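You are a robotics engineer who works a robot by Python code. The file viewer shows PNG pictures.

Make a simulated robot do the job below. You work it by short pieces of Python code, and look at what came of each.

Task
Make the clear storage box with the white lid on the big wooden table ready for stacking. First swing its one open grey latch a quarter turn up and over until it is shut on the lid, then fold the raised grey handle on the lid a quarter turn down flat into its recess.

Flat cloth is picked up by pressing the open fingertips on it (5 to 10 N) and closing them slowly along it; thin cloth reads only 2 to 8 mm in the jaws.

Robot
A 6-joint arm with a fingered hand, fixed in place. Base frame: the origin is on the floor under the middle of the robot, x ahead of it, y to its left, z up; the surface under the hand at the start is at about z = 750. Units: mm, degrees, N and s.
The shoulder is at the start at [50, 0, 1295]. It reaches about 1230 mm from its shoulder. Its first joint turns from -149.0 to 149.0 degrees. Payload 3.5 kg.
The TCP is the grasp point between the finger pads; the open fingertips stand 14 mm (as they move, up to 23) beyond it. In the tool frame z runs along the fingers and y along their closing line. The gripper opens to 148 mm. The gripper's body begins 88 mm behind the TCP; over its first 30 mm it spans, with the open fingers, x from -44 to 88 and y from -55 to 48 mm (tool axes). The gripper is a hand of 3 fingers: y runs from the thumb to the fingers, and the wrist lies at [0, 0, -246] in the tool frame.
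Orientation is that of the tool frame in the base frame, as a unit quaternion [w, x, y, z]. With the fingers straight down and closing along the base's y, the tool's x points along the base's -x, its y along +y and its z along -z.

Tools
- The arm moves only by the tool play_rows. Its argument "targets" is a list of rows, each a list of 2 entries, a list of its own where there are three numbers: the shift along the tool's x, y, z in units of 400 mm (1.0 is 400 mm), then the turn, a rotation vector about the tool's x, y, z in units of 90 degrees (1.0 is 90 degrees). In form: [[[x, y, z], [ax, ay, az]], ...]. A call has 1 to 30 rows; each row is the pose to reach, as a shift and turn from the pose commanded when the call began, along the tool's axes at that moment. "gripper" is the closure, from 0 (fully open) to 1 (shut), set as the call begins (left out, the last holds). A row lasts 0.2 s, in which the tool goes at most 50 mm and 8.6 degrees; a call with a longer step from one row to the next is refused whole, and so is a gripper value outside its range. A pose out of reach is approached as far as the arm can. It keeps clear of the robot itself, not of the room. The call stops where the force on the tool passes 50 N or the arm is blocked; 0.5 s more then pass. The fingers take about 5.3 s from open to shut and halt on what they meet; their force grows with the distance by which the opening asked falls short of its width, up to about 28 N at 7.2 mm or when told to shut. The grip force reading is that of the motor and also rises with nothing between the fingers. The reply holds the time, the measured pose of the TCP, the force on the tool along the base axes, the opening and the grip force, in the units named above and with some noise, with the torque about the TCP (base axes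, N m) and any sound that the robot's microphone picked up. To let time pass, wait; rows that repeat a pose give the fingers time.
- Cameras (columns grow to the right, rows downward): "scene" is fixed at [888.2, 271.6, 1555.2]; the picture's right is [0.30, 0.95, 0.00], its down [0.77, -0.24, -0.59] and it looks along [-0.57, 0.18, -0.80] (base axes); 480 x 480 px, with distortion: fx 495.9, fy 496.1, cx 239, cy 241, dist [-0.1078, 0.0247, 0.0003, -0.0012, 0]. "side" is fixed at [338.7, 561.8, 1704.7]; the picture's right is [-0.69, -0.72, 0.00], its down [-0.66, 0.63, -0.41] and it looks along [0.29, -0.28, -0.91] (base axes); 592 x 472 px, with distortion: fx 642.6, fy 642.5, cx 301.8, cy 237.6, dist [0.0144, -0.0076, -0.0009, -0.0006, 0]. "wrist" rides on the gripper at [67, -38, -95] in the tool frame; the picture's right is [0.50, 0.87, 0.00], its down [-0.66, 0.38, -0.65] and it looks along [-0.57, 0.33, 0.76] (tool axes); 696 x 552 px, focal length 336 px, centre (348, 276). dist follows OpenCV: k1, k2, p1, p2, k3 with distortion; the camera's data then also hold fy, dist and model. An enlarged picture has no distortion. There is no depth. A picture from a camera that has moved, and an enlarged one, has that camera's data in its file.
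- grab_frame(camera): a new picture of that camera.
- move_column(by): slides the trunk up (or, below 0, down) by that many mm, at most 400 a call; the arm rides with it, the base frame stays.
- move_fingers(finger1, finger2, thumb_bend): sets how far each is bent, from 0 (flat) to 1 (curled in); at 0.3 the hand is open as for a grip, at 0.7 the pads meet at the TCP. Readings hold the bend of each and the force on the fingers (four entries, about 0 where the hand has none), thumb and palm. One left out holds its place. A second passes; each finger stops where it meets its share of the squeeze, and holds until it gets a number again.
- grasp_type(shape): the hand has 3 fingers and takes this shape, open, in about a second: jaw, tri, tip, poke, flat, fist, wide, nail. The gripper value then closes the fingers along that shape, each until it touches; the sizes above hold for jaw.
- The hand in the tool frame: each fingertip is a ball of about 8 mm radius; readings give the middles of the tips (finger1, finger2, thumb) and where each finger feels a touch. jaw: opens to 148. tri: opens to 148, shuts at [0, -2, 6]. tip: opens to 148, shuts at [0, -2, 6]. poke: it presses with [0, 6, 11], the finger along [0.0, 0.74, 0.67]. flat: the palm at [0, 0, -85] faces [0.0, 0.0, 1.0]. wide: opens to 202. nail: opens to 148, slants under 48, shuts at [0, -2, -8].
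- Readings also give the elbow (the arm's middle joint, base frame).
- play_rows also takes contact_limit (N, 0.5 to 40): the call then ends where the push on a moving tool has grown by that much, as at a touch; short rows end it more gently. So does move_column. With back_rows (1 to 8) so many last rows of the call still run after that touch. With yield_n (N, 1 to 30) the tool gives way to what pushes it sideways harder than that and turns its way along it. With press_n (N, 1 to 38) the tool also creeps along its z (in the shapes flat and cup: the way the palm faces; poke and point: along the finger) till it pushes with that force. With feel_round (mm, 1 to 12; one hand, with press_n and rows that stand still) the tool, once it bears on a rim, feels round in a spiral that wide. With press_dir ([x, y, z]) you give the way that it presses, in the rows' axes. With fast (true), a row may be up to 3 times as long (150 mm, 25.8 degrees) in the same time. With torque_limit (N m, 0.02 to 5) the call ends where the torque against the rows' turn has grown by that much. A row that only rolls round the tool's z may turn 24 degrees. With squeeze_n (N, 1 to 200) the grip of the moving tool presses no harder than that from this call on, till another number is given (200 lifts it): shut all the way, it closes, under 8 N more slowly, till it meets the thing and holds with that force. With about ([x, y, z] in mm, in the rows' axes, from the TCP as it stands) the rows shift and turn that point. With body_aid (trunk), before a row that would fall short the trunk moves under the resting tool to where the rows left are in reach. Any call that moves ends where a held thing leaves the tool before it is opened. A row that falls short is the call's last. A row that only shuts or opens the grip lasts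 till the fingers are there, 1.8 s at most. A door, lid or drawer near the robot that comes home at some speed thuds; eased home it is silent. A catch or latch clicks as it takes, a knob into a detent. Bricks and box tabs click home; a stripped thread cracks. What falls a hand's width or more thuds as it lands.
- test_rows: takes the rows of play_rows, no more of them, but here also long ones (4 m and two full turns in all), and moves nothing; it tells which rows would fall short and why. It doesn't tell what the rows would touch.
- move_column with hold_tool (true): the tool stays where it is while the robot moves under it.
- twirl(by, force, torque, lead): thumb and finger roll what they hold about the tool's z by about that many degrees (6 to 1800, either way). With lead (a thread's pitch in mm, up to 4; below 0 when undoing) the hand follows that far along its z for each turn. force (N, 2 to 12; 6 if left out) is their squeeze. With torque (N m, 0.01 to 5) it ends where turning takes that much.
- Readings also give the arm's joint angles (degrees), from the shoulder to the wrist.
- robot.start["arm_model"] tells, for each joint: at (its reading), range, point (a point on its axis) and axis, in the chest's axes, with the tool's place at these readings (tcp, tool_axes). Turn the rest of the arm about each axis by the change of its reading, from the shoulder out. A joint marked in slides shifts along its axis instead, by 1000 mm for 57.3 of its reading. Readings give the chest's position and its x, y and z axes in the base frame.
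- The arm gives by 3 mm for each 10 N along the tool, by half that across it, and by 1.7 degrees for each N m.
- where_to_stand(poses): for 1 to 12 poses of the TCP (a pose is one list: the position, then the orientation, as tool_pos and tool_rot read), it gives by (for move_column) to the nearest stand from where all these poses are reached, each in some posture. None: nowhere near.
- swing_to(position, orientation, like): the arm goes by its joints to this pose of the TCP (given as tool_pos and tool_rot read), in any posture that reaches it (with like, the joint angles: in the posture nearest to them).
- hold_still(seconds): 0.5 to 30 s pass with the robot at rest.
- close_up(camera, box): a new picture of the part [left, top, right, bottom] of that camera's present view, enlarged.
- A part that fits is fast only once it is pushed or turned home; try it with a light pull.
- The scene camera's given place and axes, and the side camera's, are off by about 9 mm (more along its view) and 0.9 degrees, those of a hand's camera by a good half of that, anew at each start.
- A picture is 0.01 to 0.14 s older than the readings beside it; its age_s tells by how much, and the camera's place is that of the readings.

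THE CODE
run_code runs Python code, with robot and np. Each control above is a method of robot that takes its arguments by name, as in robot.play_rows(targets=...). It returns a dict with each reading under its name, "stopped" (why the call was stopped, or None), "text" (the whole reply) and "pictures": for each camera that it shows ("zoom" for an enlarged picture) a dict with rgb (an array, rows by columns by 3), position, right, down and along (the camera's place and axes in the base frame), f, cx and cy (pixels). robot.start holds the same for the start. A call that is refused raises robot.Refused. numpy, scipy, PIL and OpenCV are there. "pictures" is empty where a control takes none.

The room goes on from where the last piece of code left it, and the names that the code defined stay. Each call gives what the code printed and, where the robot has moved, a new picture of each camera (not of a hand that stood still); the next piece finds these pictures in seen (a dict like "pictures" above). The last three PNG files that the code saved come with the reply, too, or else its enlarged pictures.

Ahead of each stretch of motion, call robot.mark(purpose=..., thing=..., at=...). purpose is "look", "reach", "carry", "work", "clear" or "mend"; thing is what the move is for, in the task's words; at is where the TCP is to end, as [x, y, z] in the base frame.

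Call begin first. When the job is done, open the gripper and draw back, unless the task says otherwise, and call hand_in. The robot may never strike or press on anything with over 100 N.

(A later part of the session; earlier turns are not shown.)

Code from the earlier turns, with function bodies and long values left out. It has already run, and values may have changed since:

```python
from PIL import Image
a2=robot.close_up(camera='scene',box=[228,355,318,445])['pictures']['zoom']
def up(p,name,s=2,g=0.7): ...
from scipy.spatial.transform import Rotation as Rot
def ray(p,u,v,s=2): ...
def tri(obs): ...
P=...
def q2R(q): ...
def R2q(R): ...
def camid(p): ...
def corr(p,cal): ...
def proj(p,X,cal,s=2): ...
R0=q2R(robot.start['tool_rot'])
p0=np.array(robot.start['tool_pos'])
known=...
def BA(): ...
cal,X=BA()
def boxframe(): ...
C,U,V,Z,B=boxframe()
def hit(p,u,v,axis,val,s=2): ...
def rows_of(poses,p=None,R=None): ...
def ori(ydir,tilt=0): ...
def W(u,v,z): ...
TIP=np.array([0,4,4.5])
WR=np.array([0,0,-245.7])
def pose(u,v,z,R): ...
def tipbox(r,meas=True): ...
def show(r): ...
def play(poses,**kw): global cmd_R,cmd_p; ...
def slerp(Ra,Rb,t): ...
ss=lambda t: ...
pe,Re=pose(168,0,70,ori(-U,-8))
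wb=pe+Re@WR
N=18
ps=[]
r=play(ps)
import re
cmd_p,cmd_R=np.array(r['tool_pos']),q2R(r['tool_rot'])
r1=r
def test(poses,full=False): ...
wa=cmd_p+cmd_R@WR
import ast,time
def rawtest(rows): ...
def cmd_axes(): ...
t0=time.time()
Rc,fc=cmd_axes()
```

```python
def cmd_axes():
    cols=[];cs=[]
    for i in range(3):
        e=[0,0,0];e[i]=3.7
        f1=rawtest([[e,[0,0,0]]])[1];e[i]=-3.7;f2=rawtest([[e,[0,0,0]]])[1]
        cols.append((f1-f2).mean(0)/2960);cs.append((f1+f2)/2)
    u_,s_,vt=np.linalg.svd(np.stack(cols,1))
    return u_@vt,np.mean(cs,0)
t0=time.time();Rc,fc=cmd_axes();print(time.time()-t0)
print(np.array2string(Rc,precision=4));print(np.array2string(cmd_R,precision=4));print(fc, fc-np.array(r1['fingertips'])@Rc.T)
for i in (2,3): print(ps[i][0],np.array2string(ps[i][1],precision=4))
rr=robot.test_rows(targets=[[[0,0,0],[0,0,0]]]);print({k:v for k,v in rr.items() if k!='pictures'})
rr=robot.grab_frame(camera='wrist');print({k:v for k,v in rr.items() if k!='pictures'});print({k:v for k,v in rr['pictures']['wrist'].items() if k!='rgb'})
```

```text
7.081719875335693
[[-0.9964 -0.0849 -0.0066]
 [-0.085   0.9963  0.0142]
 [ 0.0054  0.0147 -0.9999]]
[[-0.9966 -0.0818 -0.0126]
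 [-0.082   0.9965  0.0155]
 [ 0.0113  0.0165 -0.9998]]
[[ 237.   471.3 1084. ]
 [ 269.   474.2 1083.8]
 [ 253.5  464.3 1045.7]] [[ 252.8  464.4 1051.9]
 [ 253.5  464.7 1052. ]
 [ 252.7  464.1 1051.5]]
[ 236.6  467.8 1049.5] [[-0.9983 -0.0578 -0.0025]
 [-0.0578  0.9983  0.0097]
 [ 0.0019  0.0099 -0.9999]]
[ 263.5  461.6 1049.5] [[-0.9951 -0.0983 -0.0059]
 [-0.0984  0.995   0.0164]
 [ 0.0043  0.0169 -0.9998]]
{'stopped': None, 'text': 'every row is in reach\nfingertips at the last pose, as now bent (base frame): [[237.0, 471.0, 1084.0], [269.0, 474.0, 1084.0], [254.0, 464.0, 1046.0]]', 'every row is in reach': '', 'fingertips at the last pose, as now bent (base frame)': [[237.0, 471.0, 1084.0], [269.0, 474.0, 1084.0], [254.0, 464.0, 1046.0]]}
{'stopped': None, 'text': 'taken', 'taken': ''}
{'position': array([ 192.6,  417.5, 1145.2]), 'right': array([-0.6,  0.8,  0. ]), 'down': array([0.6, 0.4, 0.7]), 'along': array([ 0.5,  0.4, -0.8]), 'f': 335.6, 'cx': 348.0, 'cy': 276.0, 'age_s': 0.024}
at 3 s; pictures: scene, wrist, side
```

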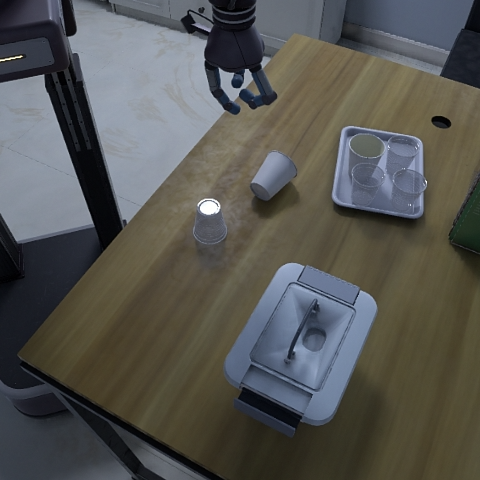

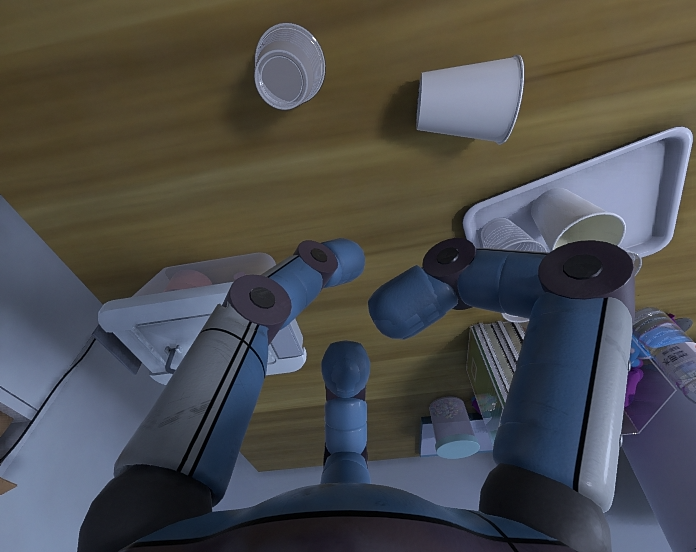

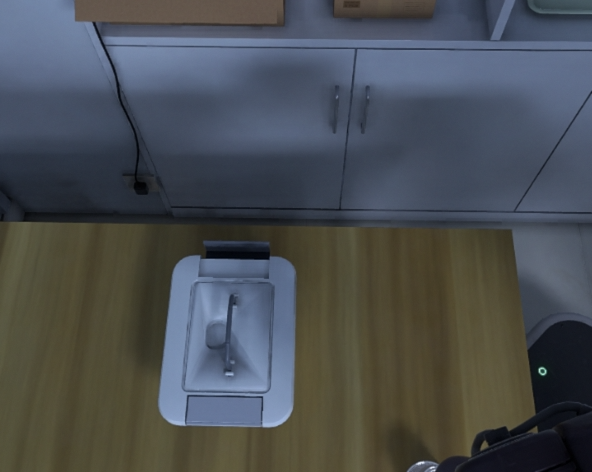

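```python
cmd_R=Rc.copy();cmd_p=(fc-np.array(r1['fingertips'])@Rc.T).mean(0)
wa=cmd_p+cmd_R@WR;print(wa)
def short(t): return re.sub(r"the arm can't take that pose from this posture; |; no clear.*?\)|; with body_aid.*?\)|fingertips at the last pose, as now bent","",t)
for t in (-0.1,0,0.05,0.1,0.3,0.6,1):
    R=slerp(cmd_R,Re,t);wv=wa+(wb-wa)*t;wv[2]=wa[2]-0.7
    for dz in (-10,10):
        print(t,dz,short(test([(wv-R@WR,R),(wv-R@WR+[0,0,dz],R)])))
g=robot.close_up(camera='scene',box=[195,40,285,130])['pictures']['zoom'];up(g,'g.png')
from PIL import ImageDraw
def overlay(name,p,pts,col='red',rad=4,s=2):
    im=Image.open(name);d=ImageDraw.Draw(im)
    for q in pts:
        u,v=proj(p,q,cal,s);d.ellipse([u-rad,v-rad,u+rad,v+rad],outline=col)
    im.save(name)
tp=np.array(r1['tool_pos'])+np.array(r1['fingertips'])@q2R(r1['tool_rot']).T
rad=8*2*g['f']/np.dot(tp[2]-g['position'],g['along'])
overlay('g.png',g,tp,'red',rad);overlay('g.png',g,fc,'lime',rad)
```

```text
[ 254.6  460.9 1297.5]
-0.1 -10 would fall short: row 2 (row 2: short by 9.0 mm and 0.0 degrees |  (base frame): [[191.0, 484.0, 1073.0], [223.0, 484.0, 1073.0], [207.0, 475.0, 1035.0]]
-0.1 10 would fall short: row 2 (row 2: short by 11.0 mm and 0.0 degrees |  (base frame): [[191.0, 484.0, 1093.0], [223.0, 484.0, 1093.0], [207.0, 475.0, 1055.0]]
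0 -10 would fall short: row 2 (row 2: short by 9.0 mm and 0.0 degrees |  (base frame): [[237.0, 471.0, 1073.0], [269.0, 474.0, 1073.0], [254.0, 464.0, 1035.0]]
0 10 would fall short: row 2 (row 2: short by 11.0 mm and 0.0 degrees |  (base frame): [[237.0, 471.0, 1093.0], [269.0, 474.0, 1093.0], [254.0, 464.0, 1055.0]]
0.05 -10 would fall short: row 2 (row 2: short by 9.0 mm and 0.0 degrees |  (base frame): [[260.0, 465.0, 1073.0], [292.0, 469.0, 1073.0], [277.0, 459.0, 1035.0]]
0.05 10 would fall short: row 2 (row 2: short by 11.0 mm and 0.0 degrees |  (base frame): [[260.0, 465.0, 1093.0], [292.0, 469.0, 1093.0], [277.0, 459.0, 1055.0]]
0.1 -10 would fall short: row 2 (row 2: short by 9.0 mm and 0.0 degrees |  (base frame): [[283.0, 459.0, 1073.0], [315.0, 464.0, 1073.0], [300.0, 454.0, 1035.0]]
0.1 10 would fall short: row 2 (row 2: short by 11.0 mm and 0.0 degrees |  (base frame): [[283.0, 459.0, 1093.0], [315.0, 464.0, 1093.0], [300.0, 454.0, 1055.0]]
0.3 -10 would fall short: row 2 (row 2: short by 9.0 mm and 0.0 degrees |  (base frame): [[374.0, 434.0, 1074.0], [405.0, 443.0, 1073.0], [391.0, 432.0, 1035.0]]
0.3 10 would fall short: row 2 (row 2: short by 11.0 mm and 0.0 degrees |  (base frame): [[374.0, 434.0, 1094.0], [405.0, 443.0, 1093.0], [391.0, 432.0, 1055.0]]
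0.6 -10 would fall short: row 2 (row 2: short by 10.0 mm and 0.0 degrees |  (base frame): [[511.0, 395.0, 1075.0], [539.0, 411.0, 1074.0], [528.0, 398.0, 1036.0]]
0.6 10 would fall short: row 2 (row 2: short by 10.0 mm and 0.0 degrees |  (base frame): [[511.0, 395.0, 1095.0], [539.0, 411.0, 1094.0], [528.0, 398.0, 1056.0]]
1 -10 would fall short: row 2 (row 2: short by 9.0 mm and 0.0 degrees |  (base frame): [[694.0, 342.0, 1076.0], [716.0, 364.0, 1076.0], [708.0, 350.0, 1037.0]]
1 10 would fall short: row 2 (row 2: short by 11.0 mm and 0.0 degrees |  (base frame): [[694.0, 342.0, 1096.0], [716.0, 364.0, 1096.0], [708.0, 350.0, 1057.0]]
at 3 s; pictures: scene, wrist, side, g.png
```

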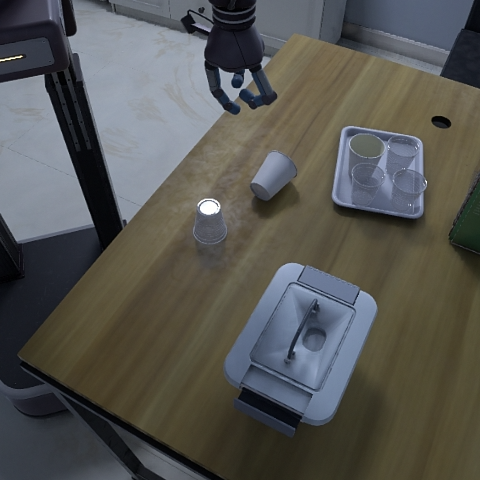

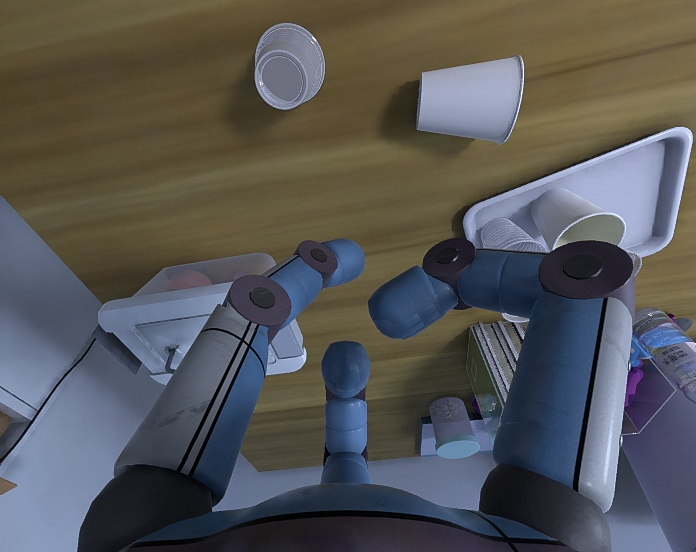

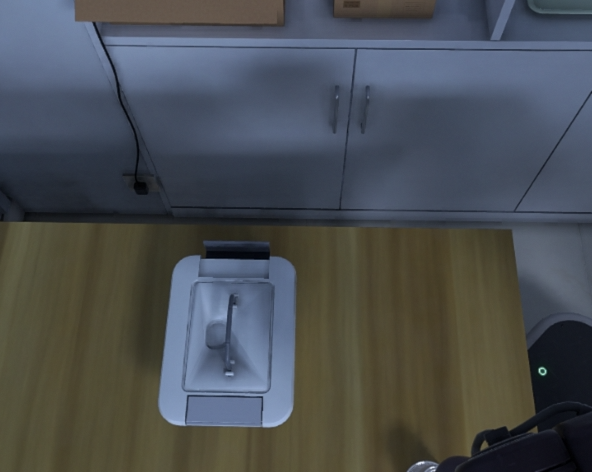

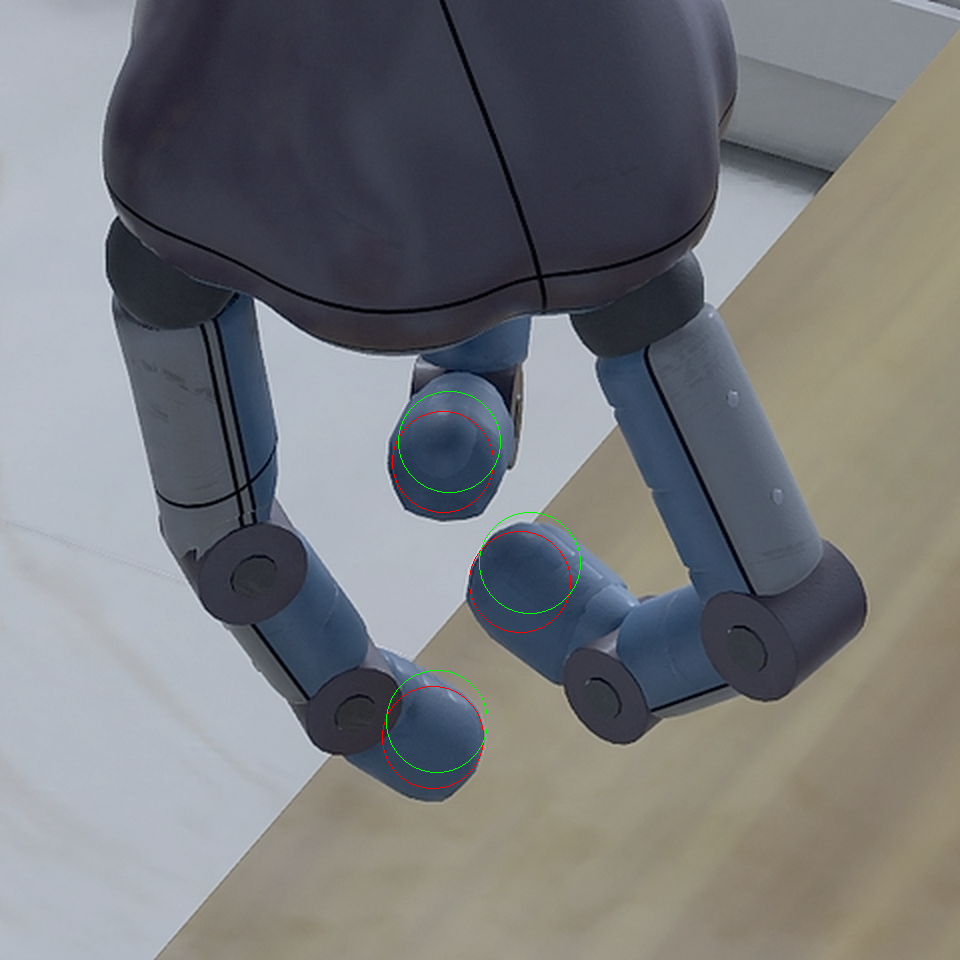

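```python
def route(dz,N=16):
    out=[]
    for i in range(1,N+1):
        t=ss(i/N);R=slerp(cmd_R,Re,t);wv=wa+(wb-wa)*t;wv[2]=wa[2]+dz
        out.append((wv-R@WR,R))
    return out
for dz in np.arange(-4,2.1,0.5): print(dz,short(test(route(dz))).split('|')[0])
```

```text
-4.0 would fall short: row 1, 3, 5, 6, 7, 9 (row 1: short by 4.0 mm and 0.0 degrees 
-3.5 would fall short: row 5, 6, 7 (row 5: short by 23.0 mm and 2.0 degrees; another posture of the arm reaches the last pose 
-3.0 every row is in reach 
-2.5 every row is in reach 
-2.0 every row is in reach 
-1.5 would fall short: row 14, 16 (row 14: short by 12.0 mm and 1.0 degrees; another posture of the arm reaches the last pose 
-1.0 would fall short: row 14, 15, 16 (row 14: short by 24.0 mm and 2.0 degrees; another posture of the arm reaches the last pose 
-0.5 would fall short: row 13, 14, 15, 16 (row 13: short by 10.0 mm and 1.0 degrees 
0.0 would fall short: row 13, 14, 15, 16 (row 13: short by 29.0 mm and 3.0 degrees 
0.5 would fall short: row 12, 13, 14, 15, 16 (row 12: short by 24.0 mm and 2.0 degrees 
1.0 would fall short: row 2, 4, 8, 10, 11, 12, 13, 14, 15, 16 (row 2: short by 8.0 mm and 1.0 degrees 
1.5 would fall short: row 1, 2, 3, 4, 8, 10, 11, 12, 13, 14, 15, 16 (row 1: short by 4.0 mm and 0.0 degrees 
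2.0 would fall short: row 1, 2, 3, 4, 7, 8, 9, 10, 11, 12, 13, 14, 15, 16 (row 1: short by 4.0 mm and 0.0 degrees
at 3 s; pictures: scene, wrist, side
```

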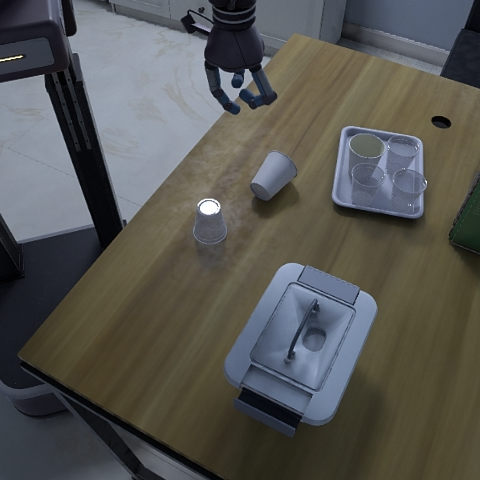

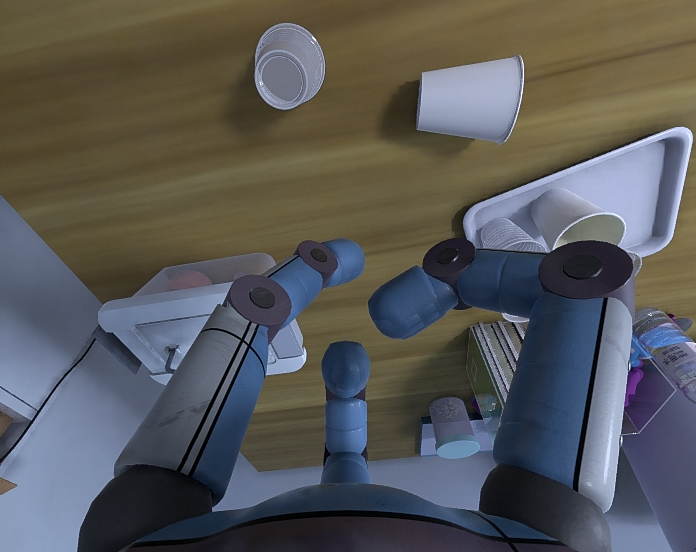

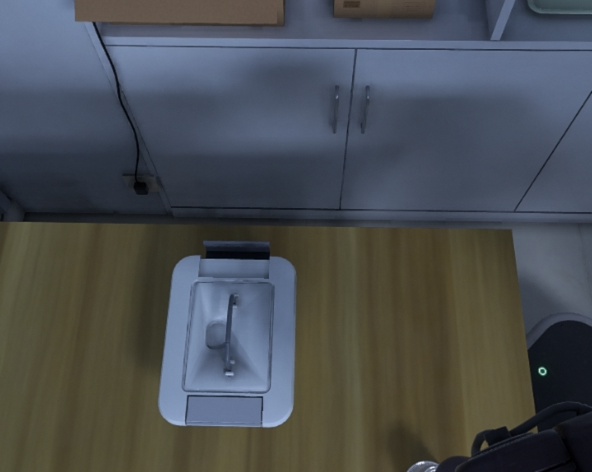

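```python
def failed(poses):
    t=robot.test_rows(targets=rows_of(poses))['text']
    m=re.match(r'would fall short: row ([\d, ]+)',t)
    return [int(x) for x in m.group(1).replace(' ','').split(',') if x] if m else []
t0=time.time()
print(failed(route(1.0)),failed(route(1.0)))
def zig(dz,N=16,amp=25):
    return [(cmd_p+np.array([amp*((i+1)%2),0,dz]),cmd_R) for i in range(N)]
for dz in (-4.5,-4,-3.5,-3,-2,-1,0,0.5,1,1.5): print(dz,failed(zig(dz)))
print(time.time()-t0)
for n in range(1,17): print(n,rawtest(rows_of(route(-2.5)[:n]))[1].mean(0)-(route(-2.5)[n-1][0]+np.array(r1['fingertips']).mean(0)@route(-2.5)[n-1][1].T))
```

```text
[2, 4, 8, 10, 11, 12, 13, 14, 15, 16] [2, 4, 8, 10, 11, 12, 13, 14, 15, 16]
-4.5 [1, 2, 3, 4, 5, 6, 7, 9, 11]
-4 [1, 3, 5, 7, 9]
-3.5 [5]
-3 []
-2 [16]
-1 [14, 16]
0 [13, 14, 15, 16]
0.5 [12, 13, 14, 15, 16]
1 [2, 4, 7, 8, 9, 10, 11, 12, 13, 14, 15, 16]
1.5 [1, 2, 3, 4, 5, 6, 7, 8, 9, 10, 11, 12, 13, 14, 15, 16]
5.5778868198394775
1 [ 0.  -0.  -0.3]
2 [ 0.1  0.1 -0.4]
3 [-0.2 -0.1 -0.1]
4 [ 0.2 -0.4 -0.2]
5 [-0.3 -0.2 -0. ]
6 [0.2 0.  0.1]
7 [-0.1 -0.3 -0.1]
8 [-0.  -0.5 -0. ]
9 [-0.1 -0.1  0. ]
10 [ 0.2 -0.7 -0.3]
11 [-0.1 -0.4  0.1]
12 [ 0.2 -0.5  0.1]
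13 [ 0.2 -0.5 -0.2]
14 [-0.2 -0.  -0.4]
15 [ 0.3 -0.4 -0.2]
16 [ 0.2 -0.6 -0.2]
at 3 s; pictures: scene, wrist, side
```

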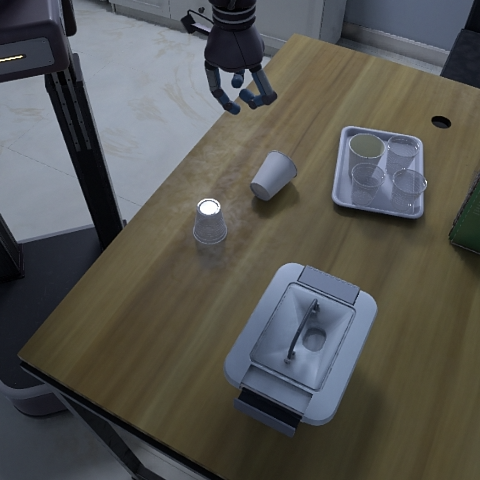

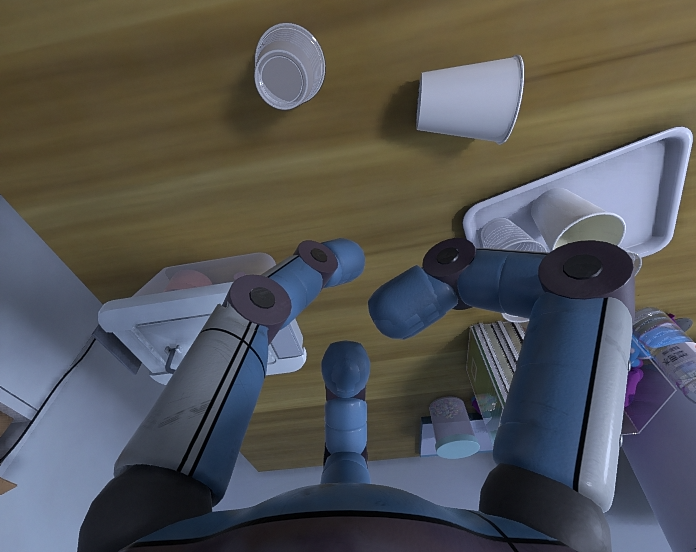

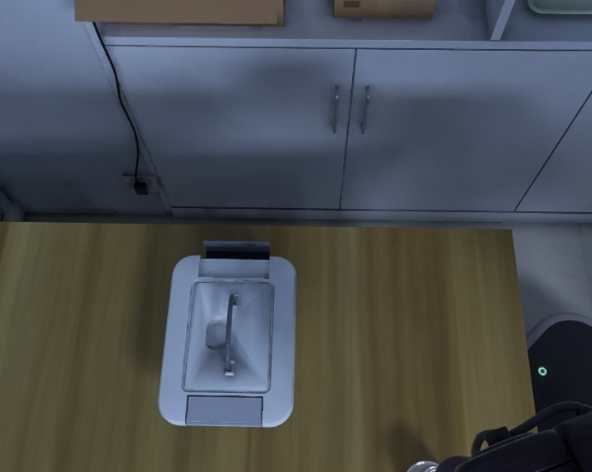

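```python
TIP=np.array([0,0,5.8])
def shiftz(poses,dz):
    dz=np.broadcast_to(dz,len(poses));return [(p+[0,0,d],R) for (p,R),d in zip(poses,dz)]
def fit(poses):
    n=len(poses);c=np.zeros(n)
    for grid in (np.arange(-7,7.1,1.0),np.arange(-4,4.1,0.4)):
        ok=np.ones((len(grid),n),bool)
        for i,d in enumerate(grid):
            for k in failed(shiftz(poses,c+d)): ok[i,k-1]=False
        assert ok.any(0).all(),ok.sum(0)
        c=c+np.array([grid[ok[:,k]].mean() for k in range(n)])
    out=shiftz(poses,c);f=failed(out);print('dz',c,'band',ok.sum(0)*0.4,'fail',f);assert not f
    return out
FT=np.array([[15.6,8.9,-31.8],[-15.6,8.9,-31.8],[0,0,5.8]])
def sync(r):
    global cmd_p,cmd_R
    cmd_R,f=cmd_axes();cmd_p=(f-np.array(r['fingertips'])@cmd_R.T).mean(0)
    print('cmd',cmd_p,'meas-cmd',np.array(r['tool_pos'])-cmd_p,'wrist z',(cmd_p+cmd_R@WR)[2])
def play(poses,**kw):
    r=robot.play_rows(targets=rows_of(poses),**kw);show(r);return r
pe,Re=pose(162,0,30,ori(-U,-6));wb=pe+Re@WR
ps=fit(route(-2.3,17))
robot.mark(purpose='reach',thing='open grey latch',at=[float(x) for x in pe])
r=play(ps)
if np.linalg.norm((np.array(r['tool_pos'])-pe)[:2])<6:
    r=robot.move_column(by=float(pe[2]-r['tool_pos'][2]));show(r)
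sync(r)
```

```text
dz [ 1.4  0.6  1.   0.6  2.   1.4  1.4  0.5  1.4  0.6  0.6 -0.  -0.8 -2.3
 -1.8 -2.8 -2.2] band [5.2 5.2 5.2 5.2 5.2 4.8 5.2 5.2 5.2 5.2 5.2 5.2 4.8 4.8 4.8 4.8 5.6] fail []
time_s: 6.2
tool_pos: [657.3, 366.8, 1049.9]
tool_rot: [-0.02, -0.348, 0.936, 0.044]
force: [-0.8, 0.0, 0.1]
moment: [-0.01, 0.0, 0.03]
opening: 0.0
grip_force: 0.1
shape: poke
bend: [0.78, 0.78, 0.91]
finger forces: [0.0, 0.0, 0.0, 0.1, 0.0, 0.0]
fingertips: [[15.3, 8.7, -31.9], [-16.1, 8.6, -31.8], [-0.8, 0.1, 5.8]]
joint angles: [-29.3, 0.0, 7.9, 7.9, 5.3, -91.5, -101.4]
elbow: [586.9, 298.5, 1296.0]
out of reach, approached as far as the arm can: row 14 (row 14: the arm can't take that pose from this posture; short by 10.0 mm and 1.0 degrees)
joints allow a turn about the tool's z of: [270.0, -70.0]
trunk travel left (down, up): [-810.0, 160.0]
chest position: [-0.3, 0.7, 1295.2]
chest axes: [[1.0, 0.0, 0.0001], [0.0, 1.0, -0.0001], [-0.0001, 0.0001, 1.0]]
STOP None | tip(box) [124.7 -23.  176.4] [124.7 -23.8 176.4] F(box) [-0.6 -0.6  0.1]
cmd [ 654.7  368.8 1050.9] meas-cmd [ 2.6 -2.  -1. ] wrist z 1295.4903677788413
at 6 s; pictures: scene, wrist, side
```

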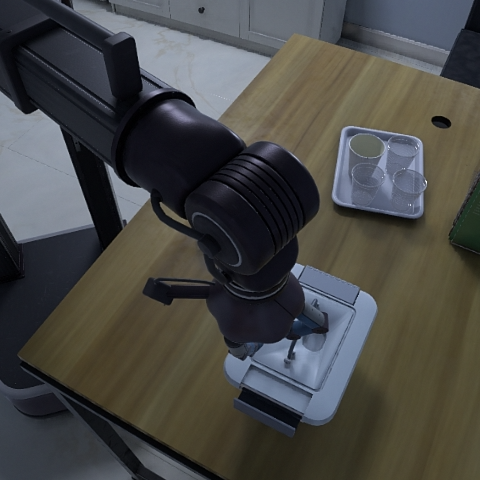

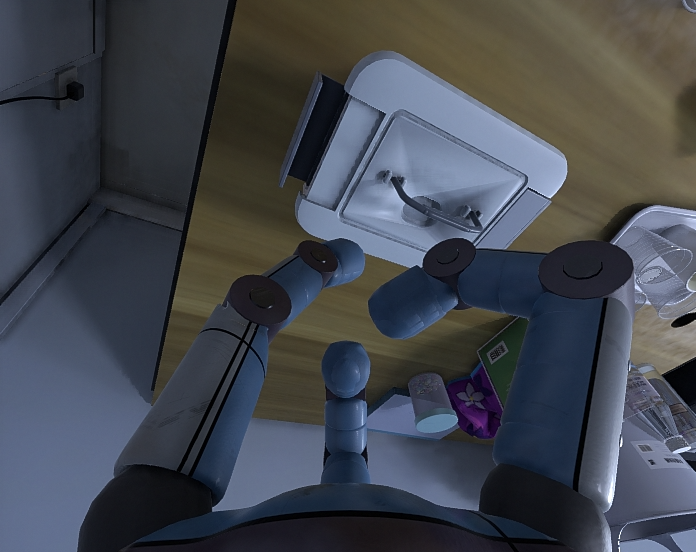

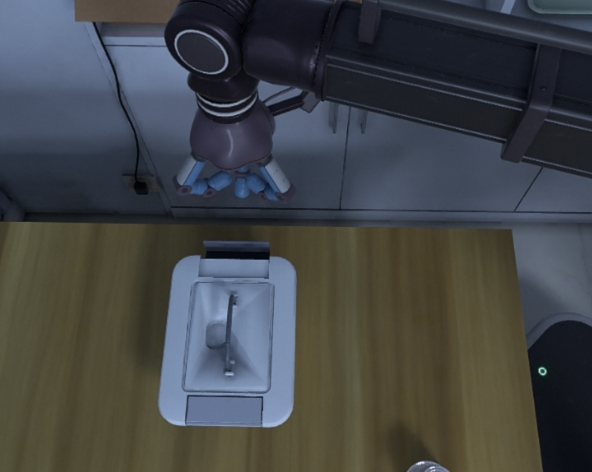

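```python
r2=r;w2=seen['wrist']
d1=robot.close_up(camera='wrist',box=[255,65,435,210])['pictures']['zoom']
d2=robot.close_up(camera='wrist',box=[395,135,565,270])['pictures']['zoom']
b7=robot.close_up(camera='side',box=[170,110,305,218])['pictures']['zoom']
up(d1,'d1.png');up(d2,'d2.png');up(b7,'b7.png')
overlay('d1.png',d1,[X[k] for k in X]);overlay('d2.png',d2,[X[k] for k in X])
tp2=np.array(r2['tool_pos'])+FT@q2R(r2['tool_rot']).T
overlay('b7.png',b7,tp2,'red',8*2*b7['f']/np.dot(tp2[2]-b7['position'],b7['along']))
```

```text
at 6 s; pictures: d1.png, d2.png, b7.png
```

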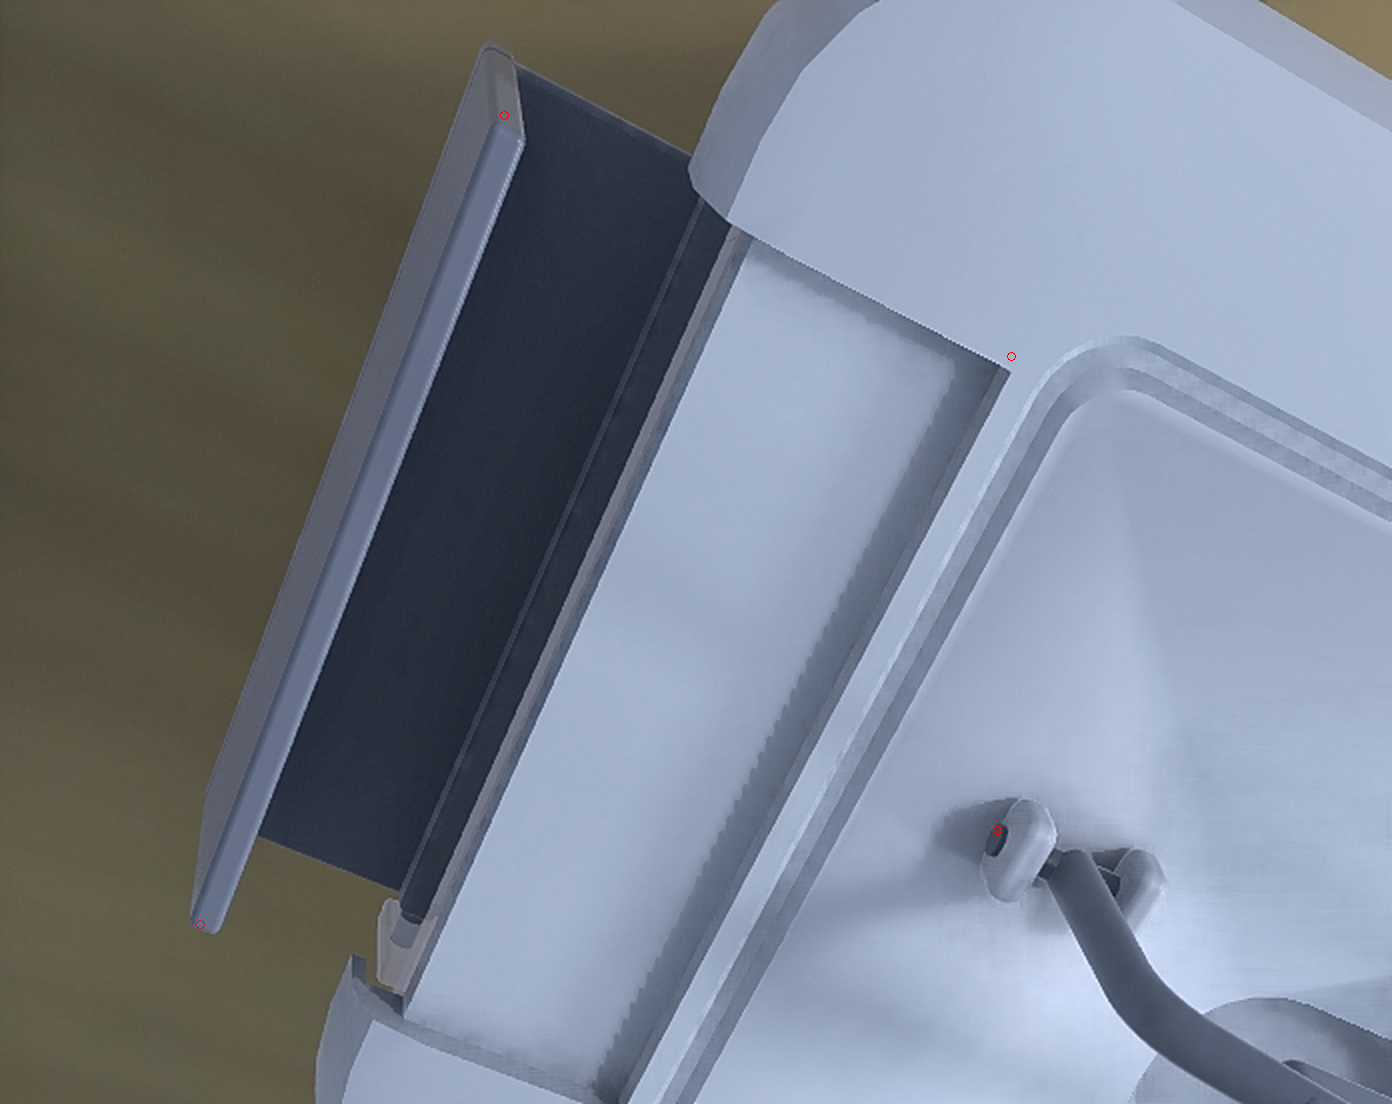

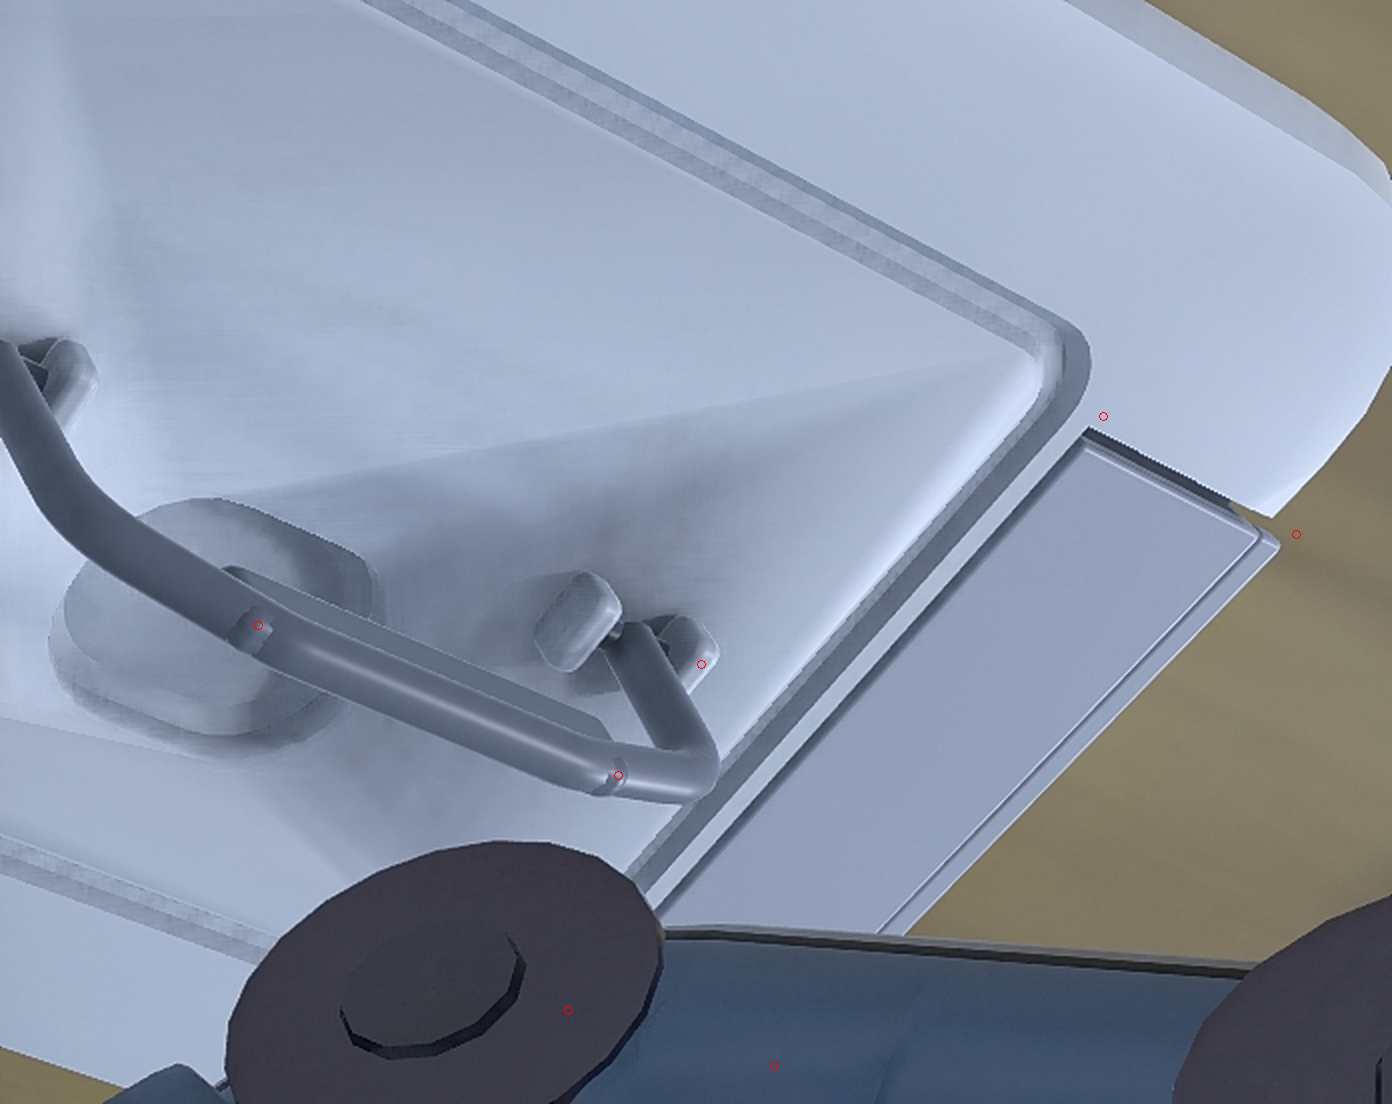

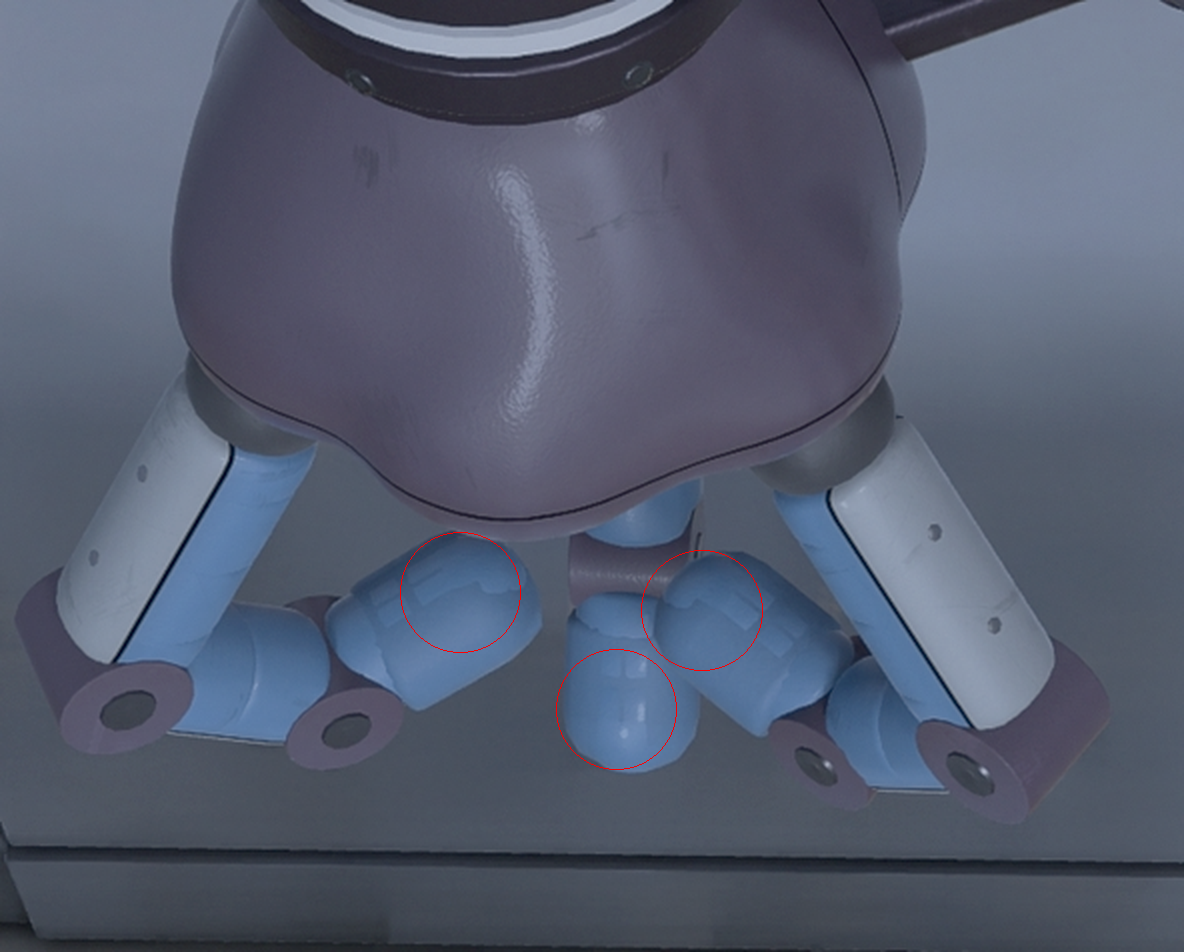

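```python
P['On'].append((d1,1010,372));P['Cn'].append((d2,1089,427));P['Kn'].append((d2,1279,546))
P['Tn'].append((d1,511,128));P['Tf'].append((d1,202,931));P['pinO'].append((d1,994,841))
P['bumpO'].append((d2,251,632));P['bumpC'].append((d2,612,780))
known+=[(b7,718,618,tp2[0],1.5),(b7,476,596,tp2[1],1.5),(b7,631,707,tp2[2],1.5),
        (g,446,462,tp[0],1.5),(g,524,580,tp[1],1.5),(g,428,742,tp[2],1.5)]
cal,X=BA();C,U,V,Z,B=boxframe();print(C,np.degrees(np.arctan2(U[1],U[0])))
for k in list(X)[:12]: print(k,(X[k]-C)@B)
print('pin',hit(d1,411,916,1,47.5),hit(d1,402,944,1,53),hit(a2,156,347,1,-49))
print('B bottom',hit(d1,486,44,1,-47.5),hit(d1,206,790,1,47.5))
print('B top outer',hit(d1,500,122,1,-47.5),hit(d1,191,922,1,47.5))
```

```text
cost 12.041912277586357 77 max 2.251235524527926
[[  1.65  -4.09   5.12   0.58   0.04  -0.4 ]
 [ -6.22  -4.37  -8.67   0.18  -0.18   0.22]
 [  0.71  -2.16 -11.26   0.05   0.48  -0.04]]
On [608.6 380.7 867.2] [0.6 0.6 1.1]
Of [678.8 451.  867.2] [0.7 0.7 1.1]
Cn [493.2 496.5 867.2] [0.7 0.6 1. ]
Cf [563.4 566.8 867.3] [0.7 0.7 1.1]
Tn [649.8 342.4 863.8] [0.8 0.8 1.5]
Tf [716.8 409.6 863.8] [0.8 0.9 1.5]
Kn [468.2 524.7 865.9] [0.9 0.7 1.2]
Kf [535.1 591.8 866. ] [0.9 0.8 1.2]
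pinC [542.8 511.5 870.2] [1.2 0.9 1.4]
pinO [623.6 430.2 870.2] [0.8 0.8 1.4]
bumpC [565.7 488.1 911.7] [0.8 0.8 1.2]
bumpO [600.3 453.4 911.7] [0.8 0.8 1.2]
cup [261.3 406.6 825.4] [0.9 0.9 1.4]
cuprim [261.4 406.4 750.6] [0.9 1.  1.5]
corner [429.4   7.3 749.5] [1.4 1.7 1.7]
pbot [209.8 530.7 777.8] [1.  1.  1.8]
[586.  473.8 867.2] -45.08308099612575
On [ 81.8 -49.7  -0. ]
Of [81.7 49.7 -0. ]
Cn [-81.6 -49.7  -0.1]
Cf [-81.9  49.7   0.1]
Tn [138.1 -47.6  -3.4]
Tf [137.8  47.3  -3.4]
Kn [-119.2  -47.5   -1.3]
Kf [-119.5   47.3   -1.3]
pinC [-57.2  -4.    3. ]
pinO [57.4 -4.1  3. ]
bumpC [-24.5  -4.3  44.5]
bumpO [24.5 -4.2 44.5]
pin [110.6  47.5 -28. ] [109.7  53.  -30.5] [110.4 -49.  -31.7]
B bottom [139.4 -47.5 -36.6] [139.2  47.5 -40.6]
B top outer [138.7 -47.5  -5.5] [139.2  47.5  -5.3]
at 6 s; pictures: none, as the robot has not moved
```

```python
LT=251.5
def wz(r): return r['chest position'][2]
pe,Re=pose(161,0,-11,ori(-U,-6));wb=pe+Re@WR;wa=cmd_p+cmd_R@WR
ps=[]
for t in (0.35,0.8,1):
    R=slerp(cmd_R,Re,t);wv=wa+(wb-wa)*t;wv[2]=wz(r);ps.append((wv-R@WR,R))
robot.mark(purpose='reach',thing='open grey latch',at=[float(x) for x in pe])
r=play(ps)
if tipbox(r)[0]>155:
    r=robot.move_column(by=float(wb[2]-wz(r)));show(r)
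sync(r)
e1=robot.close_up(camera='wrist',box=[230,120,500,335])['pictures']['zoom'];up(e1,'e1.png');overlay('e1.png',e1,[X[k] for k in X])
```

```text
time_s: 7.2
tool_pos: [702.7, 358.0, 1049.9]
tool_rot: [-0.021, -0.38, 0.923, 0.049]
force: [0.2, -0.1, -0.8]
moment: [0.01, -0.02, 0.02]
opening: 0.0
grip_force: 0.0
shape: poke
bend: [0.78, 0.78, 0.91]
finger forces: [0.1, 0.0, 0.0, 0.0, 0.1, 0.0]
fingertips: [[15.3, 8.7, -31.9], [-16.1, 8.6, -31.8], [-0.8, 0.1, 5.8]]
joint angles: [-26.8, 0.0, 8.9, 8.9, 5.8, -92.0, -107.9]
elbow: [632.5, 295.3, 1293.6]
joints allow a turn about the tool's z of: [280.0, -60.0]
trunk travel left (down, up): [-810.0, 160.0]
chest position: [-0.3, 0.7, 1295.2]
chest axes: [[1.0, 0.0, 0.0001], [0.0, 1.0, -0.0001], [-0.0001, 0.0001, 1.0]]
STOP None | tip(box) [163.7   1.7 176.9] [163.8   0.9 176.9] F(box) [ 0.2  0.1 -0.8]
time_s: 9.8
tool_pos: [701.0, 356.7, 860.5]
tool_rot: [-0.021, -0.38, 0.923, 0.049]
force: [1.0, -0.3, -0.9]
moment: [0.01, 0.03, 0.01]
opening: 0.0
grip_force: 0.1
shape: poke
bend: [0.78, 0.78, 0.91]
finger forces: [0.0, 0.0, 0.1, 0.1, 0.0, 0.0]
fingertips: [[15.3, 8.7, -31.9], [-16.1, 8.6, -31.8], [-0.8, 0.1, 5.8]]
joint angles: [-26.8, 0.0, 8.9, 8.9, 5.8, -92.0, -107.9]
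elbow: [631.6, 292.5, 1104.2]
trunk travel left (down, up): [-621.0, 349.0]
chest position: [0.6, -1.2, 1104.8]
chest axes: [[1.0, 0.0, 0.0], [0.0, 1.0, -0.0001], [0.0, 0.0001, 1.0]]
STOP None | tip(box) [163.4  -0.4 -12.5] [163.5  -1.2 -12.5] F(box) [ 0.9  0.5 -0.9]
cmd [701.4 357.3 861.9] meas-cmd [-0.4 -0.6 -1.4] wrist z 1106.2086207123593
at 10 s; pictures: scene, wrist, side, e1.png
```

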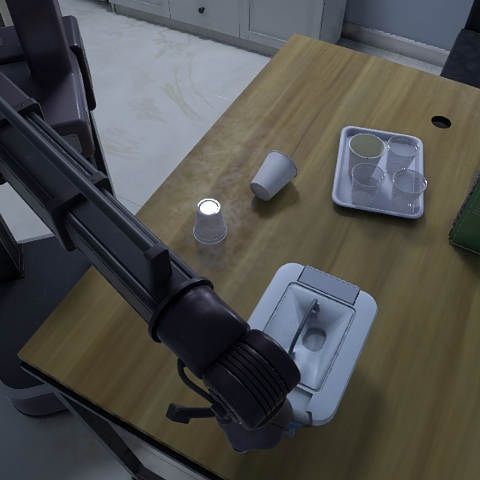

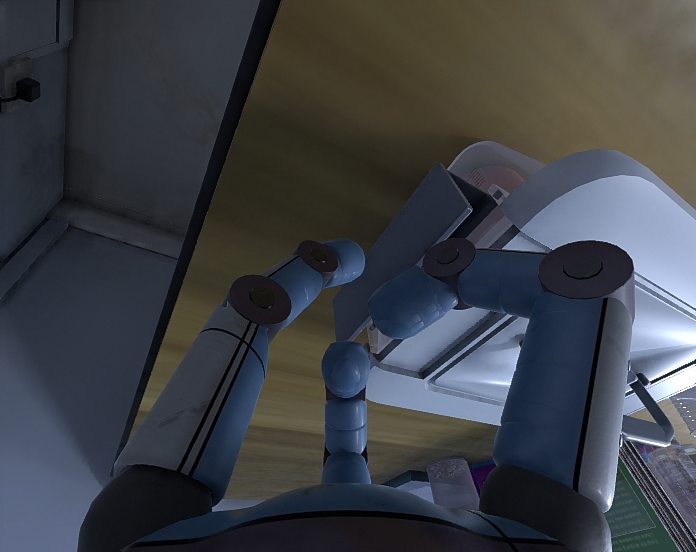

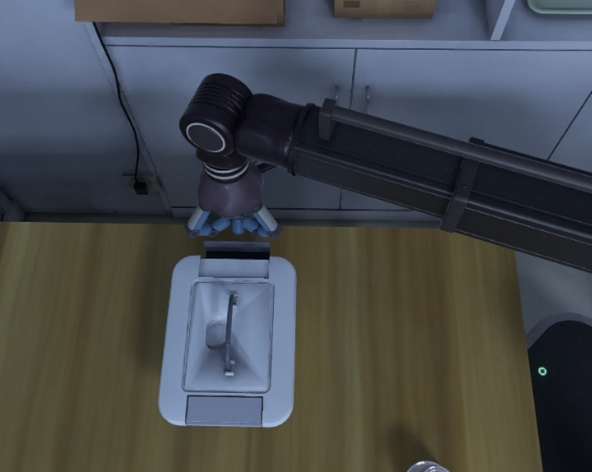

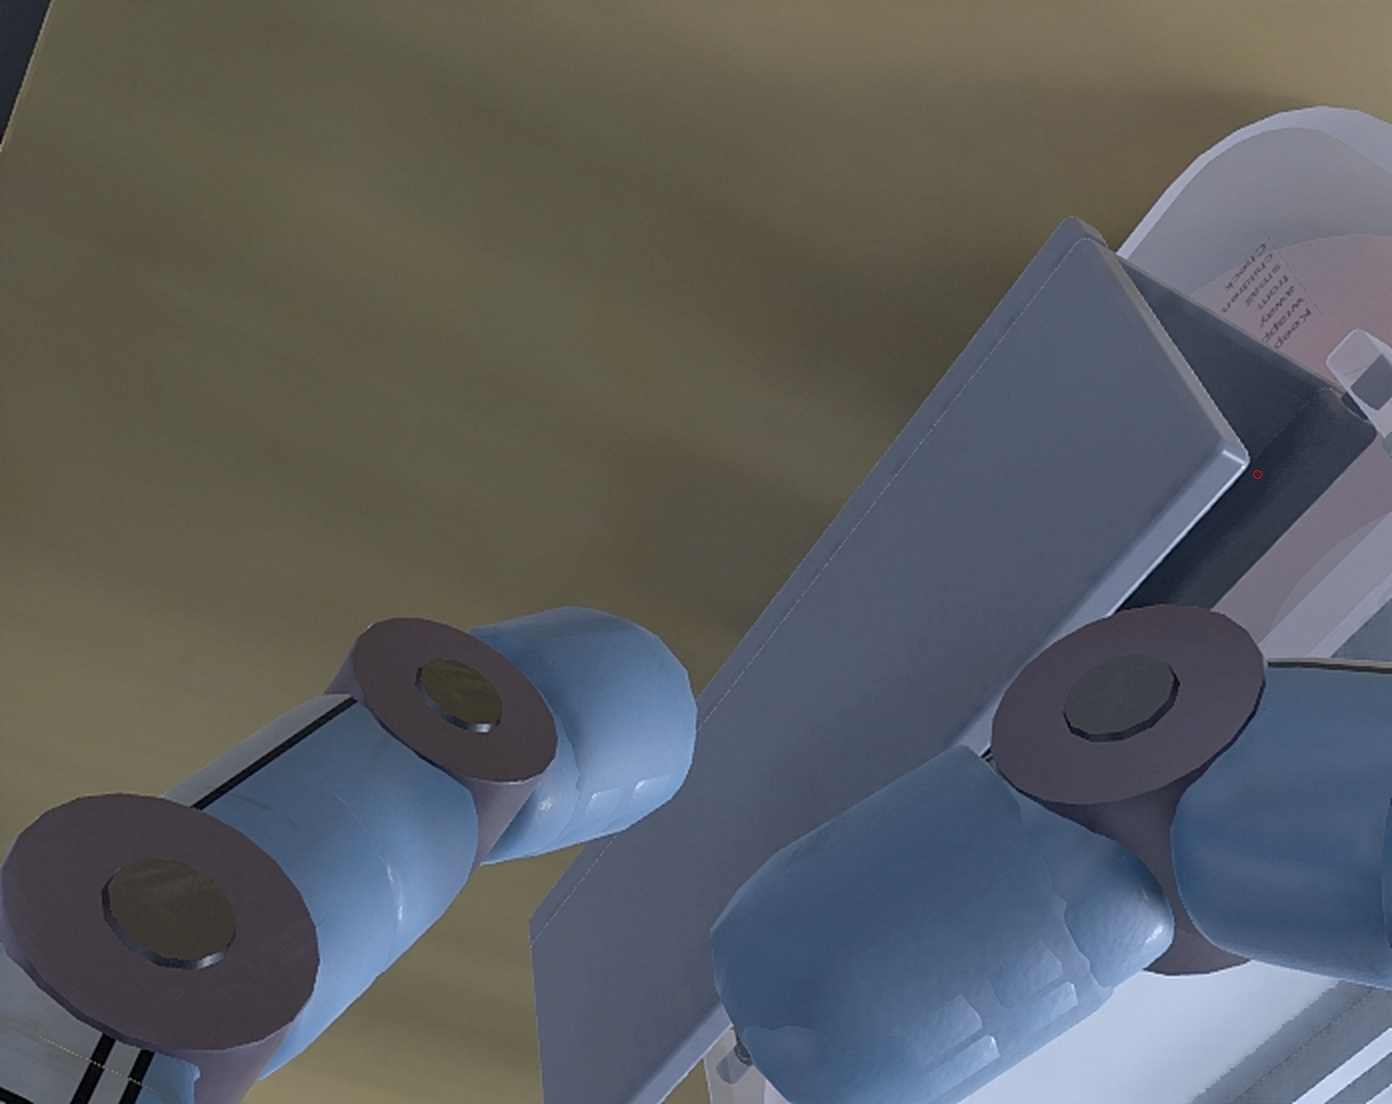

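```python
WZ=1105.7
def arcpose(u,v,z,ydir):
    c=(WZ-C[2]-z)/LT;t=-np.degrees(np.arccos(min(c,1)))
    return pose(u,v,z,ori(ydir,t))
HU,HZ=110.7,-30.
def latch(th,s,n=37.0):
    t=np.radians(th);return HU+n*np.cos(t)-s*np.sin(t),0,HZ+n*np.sin(t)+s*np.cos(t)
pts=[(155,0,-11.6),(149,0,-11.4)]+[latch(th,18.7+th/30) for th in (4,10,18,27,36,45)]
ps=[arcpose(*q,-U) for q in pts];print(np.array(pts))
robot.mark(purpose='work',thing='open grey latch',at=[float(x) for x in ps[-1][0]])
r=play(ps,contact_limit=8);sync(r)
e1=robot.close_up(camera='wrist',box=[230,90,560,352])['pictures']['zoom'];up(e1,'e1.png');overlay('e1.png',e1,[X[k] for k in X])
e2=robot.close_up(camera='side',box=[125,200,365,440])['pictures']['zoom'];up(e2,'e2.png');overlay('e2.png',e2,[X[k] for k in X])
```

```text
[[155.    0.  -11.6]
 [149.    0.  -11.4]
 [146.3   0.   -8.6]
 [143.8   0.   -4.8]
 [139.9   0.   -0.2]
 [134.8   0.    4.3]
 [128.9   0.    7.8]
 [122.6   0.   10.4]]
time_s: 12.4
tool_pos: [675.5, 386.0, 883.4]
tool_rot: [-0.082, -0.372, 0.902, 0.201]
force: [0.4, 0.4, 0.6]
moment: [0.01, -0.04, 0.03]
opening: 0.0
grip_force: 0.0
shape: poke
bend: [0.78, 0.78, 0.9]
finger forces: [0.0, 0.1, 0.0, 0.0, 0.2, 0.0]
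fingertips: [[15.3, 8.7, -31.9], [-16.1, 8.6, -31.8], [-0.8, 0.1, 5.8]]
joint angles: [-24.1, 0.0, 9.3, 9.3, 23.6, -98.6, -108.9]
elbow: [656.3, 270.3, 1105.5]
joints allow a turn about the tool's z of: [280.0, -60.0]
trunk travel left (down, up): [-621.0, 349.0]
chest position: [0.6, -1.2, 1104.9]
chest axes: [[1.0, 0.0, 0.0], [0.0, 1.0, -0.0001], [0.0, 0.0001, 1.0]]
STOP None | tip(box) [122.8   2.2  10.9] [122.9   1.4  10.9] F(box) [-0.   0.6  0.6]
cmd [674.3 384.9 883.1] meas-cmd [1.2 1.1 0.3] wrist z 1105.8678428231879
at 12 s; pictures: scene, wrist, side, e1.png, e2.png
```

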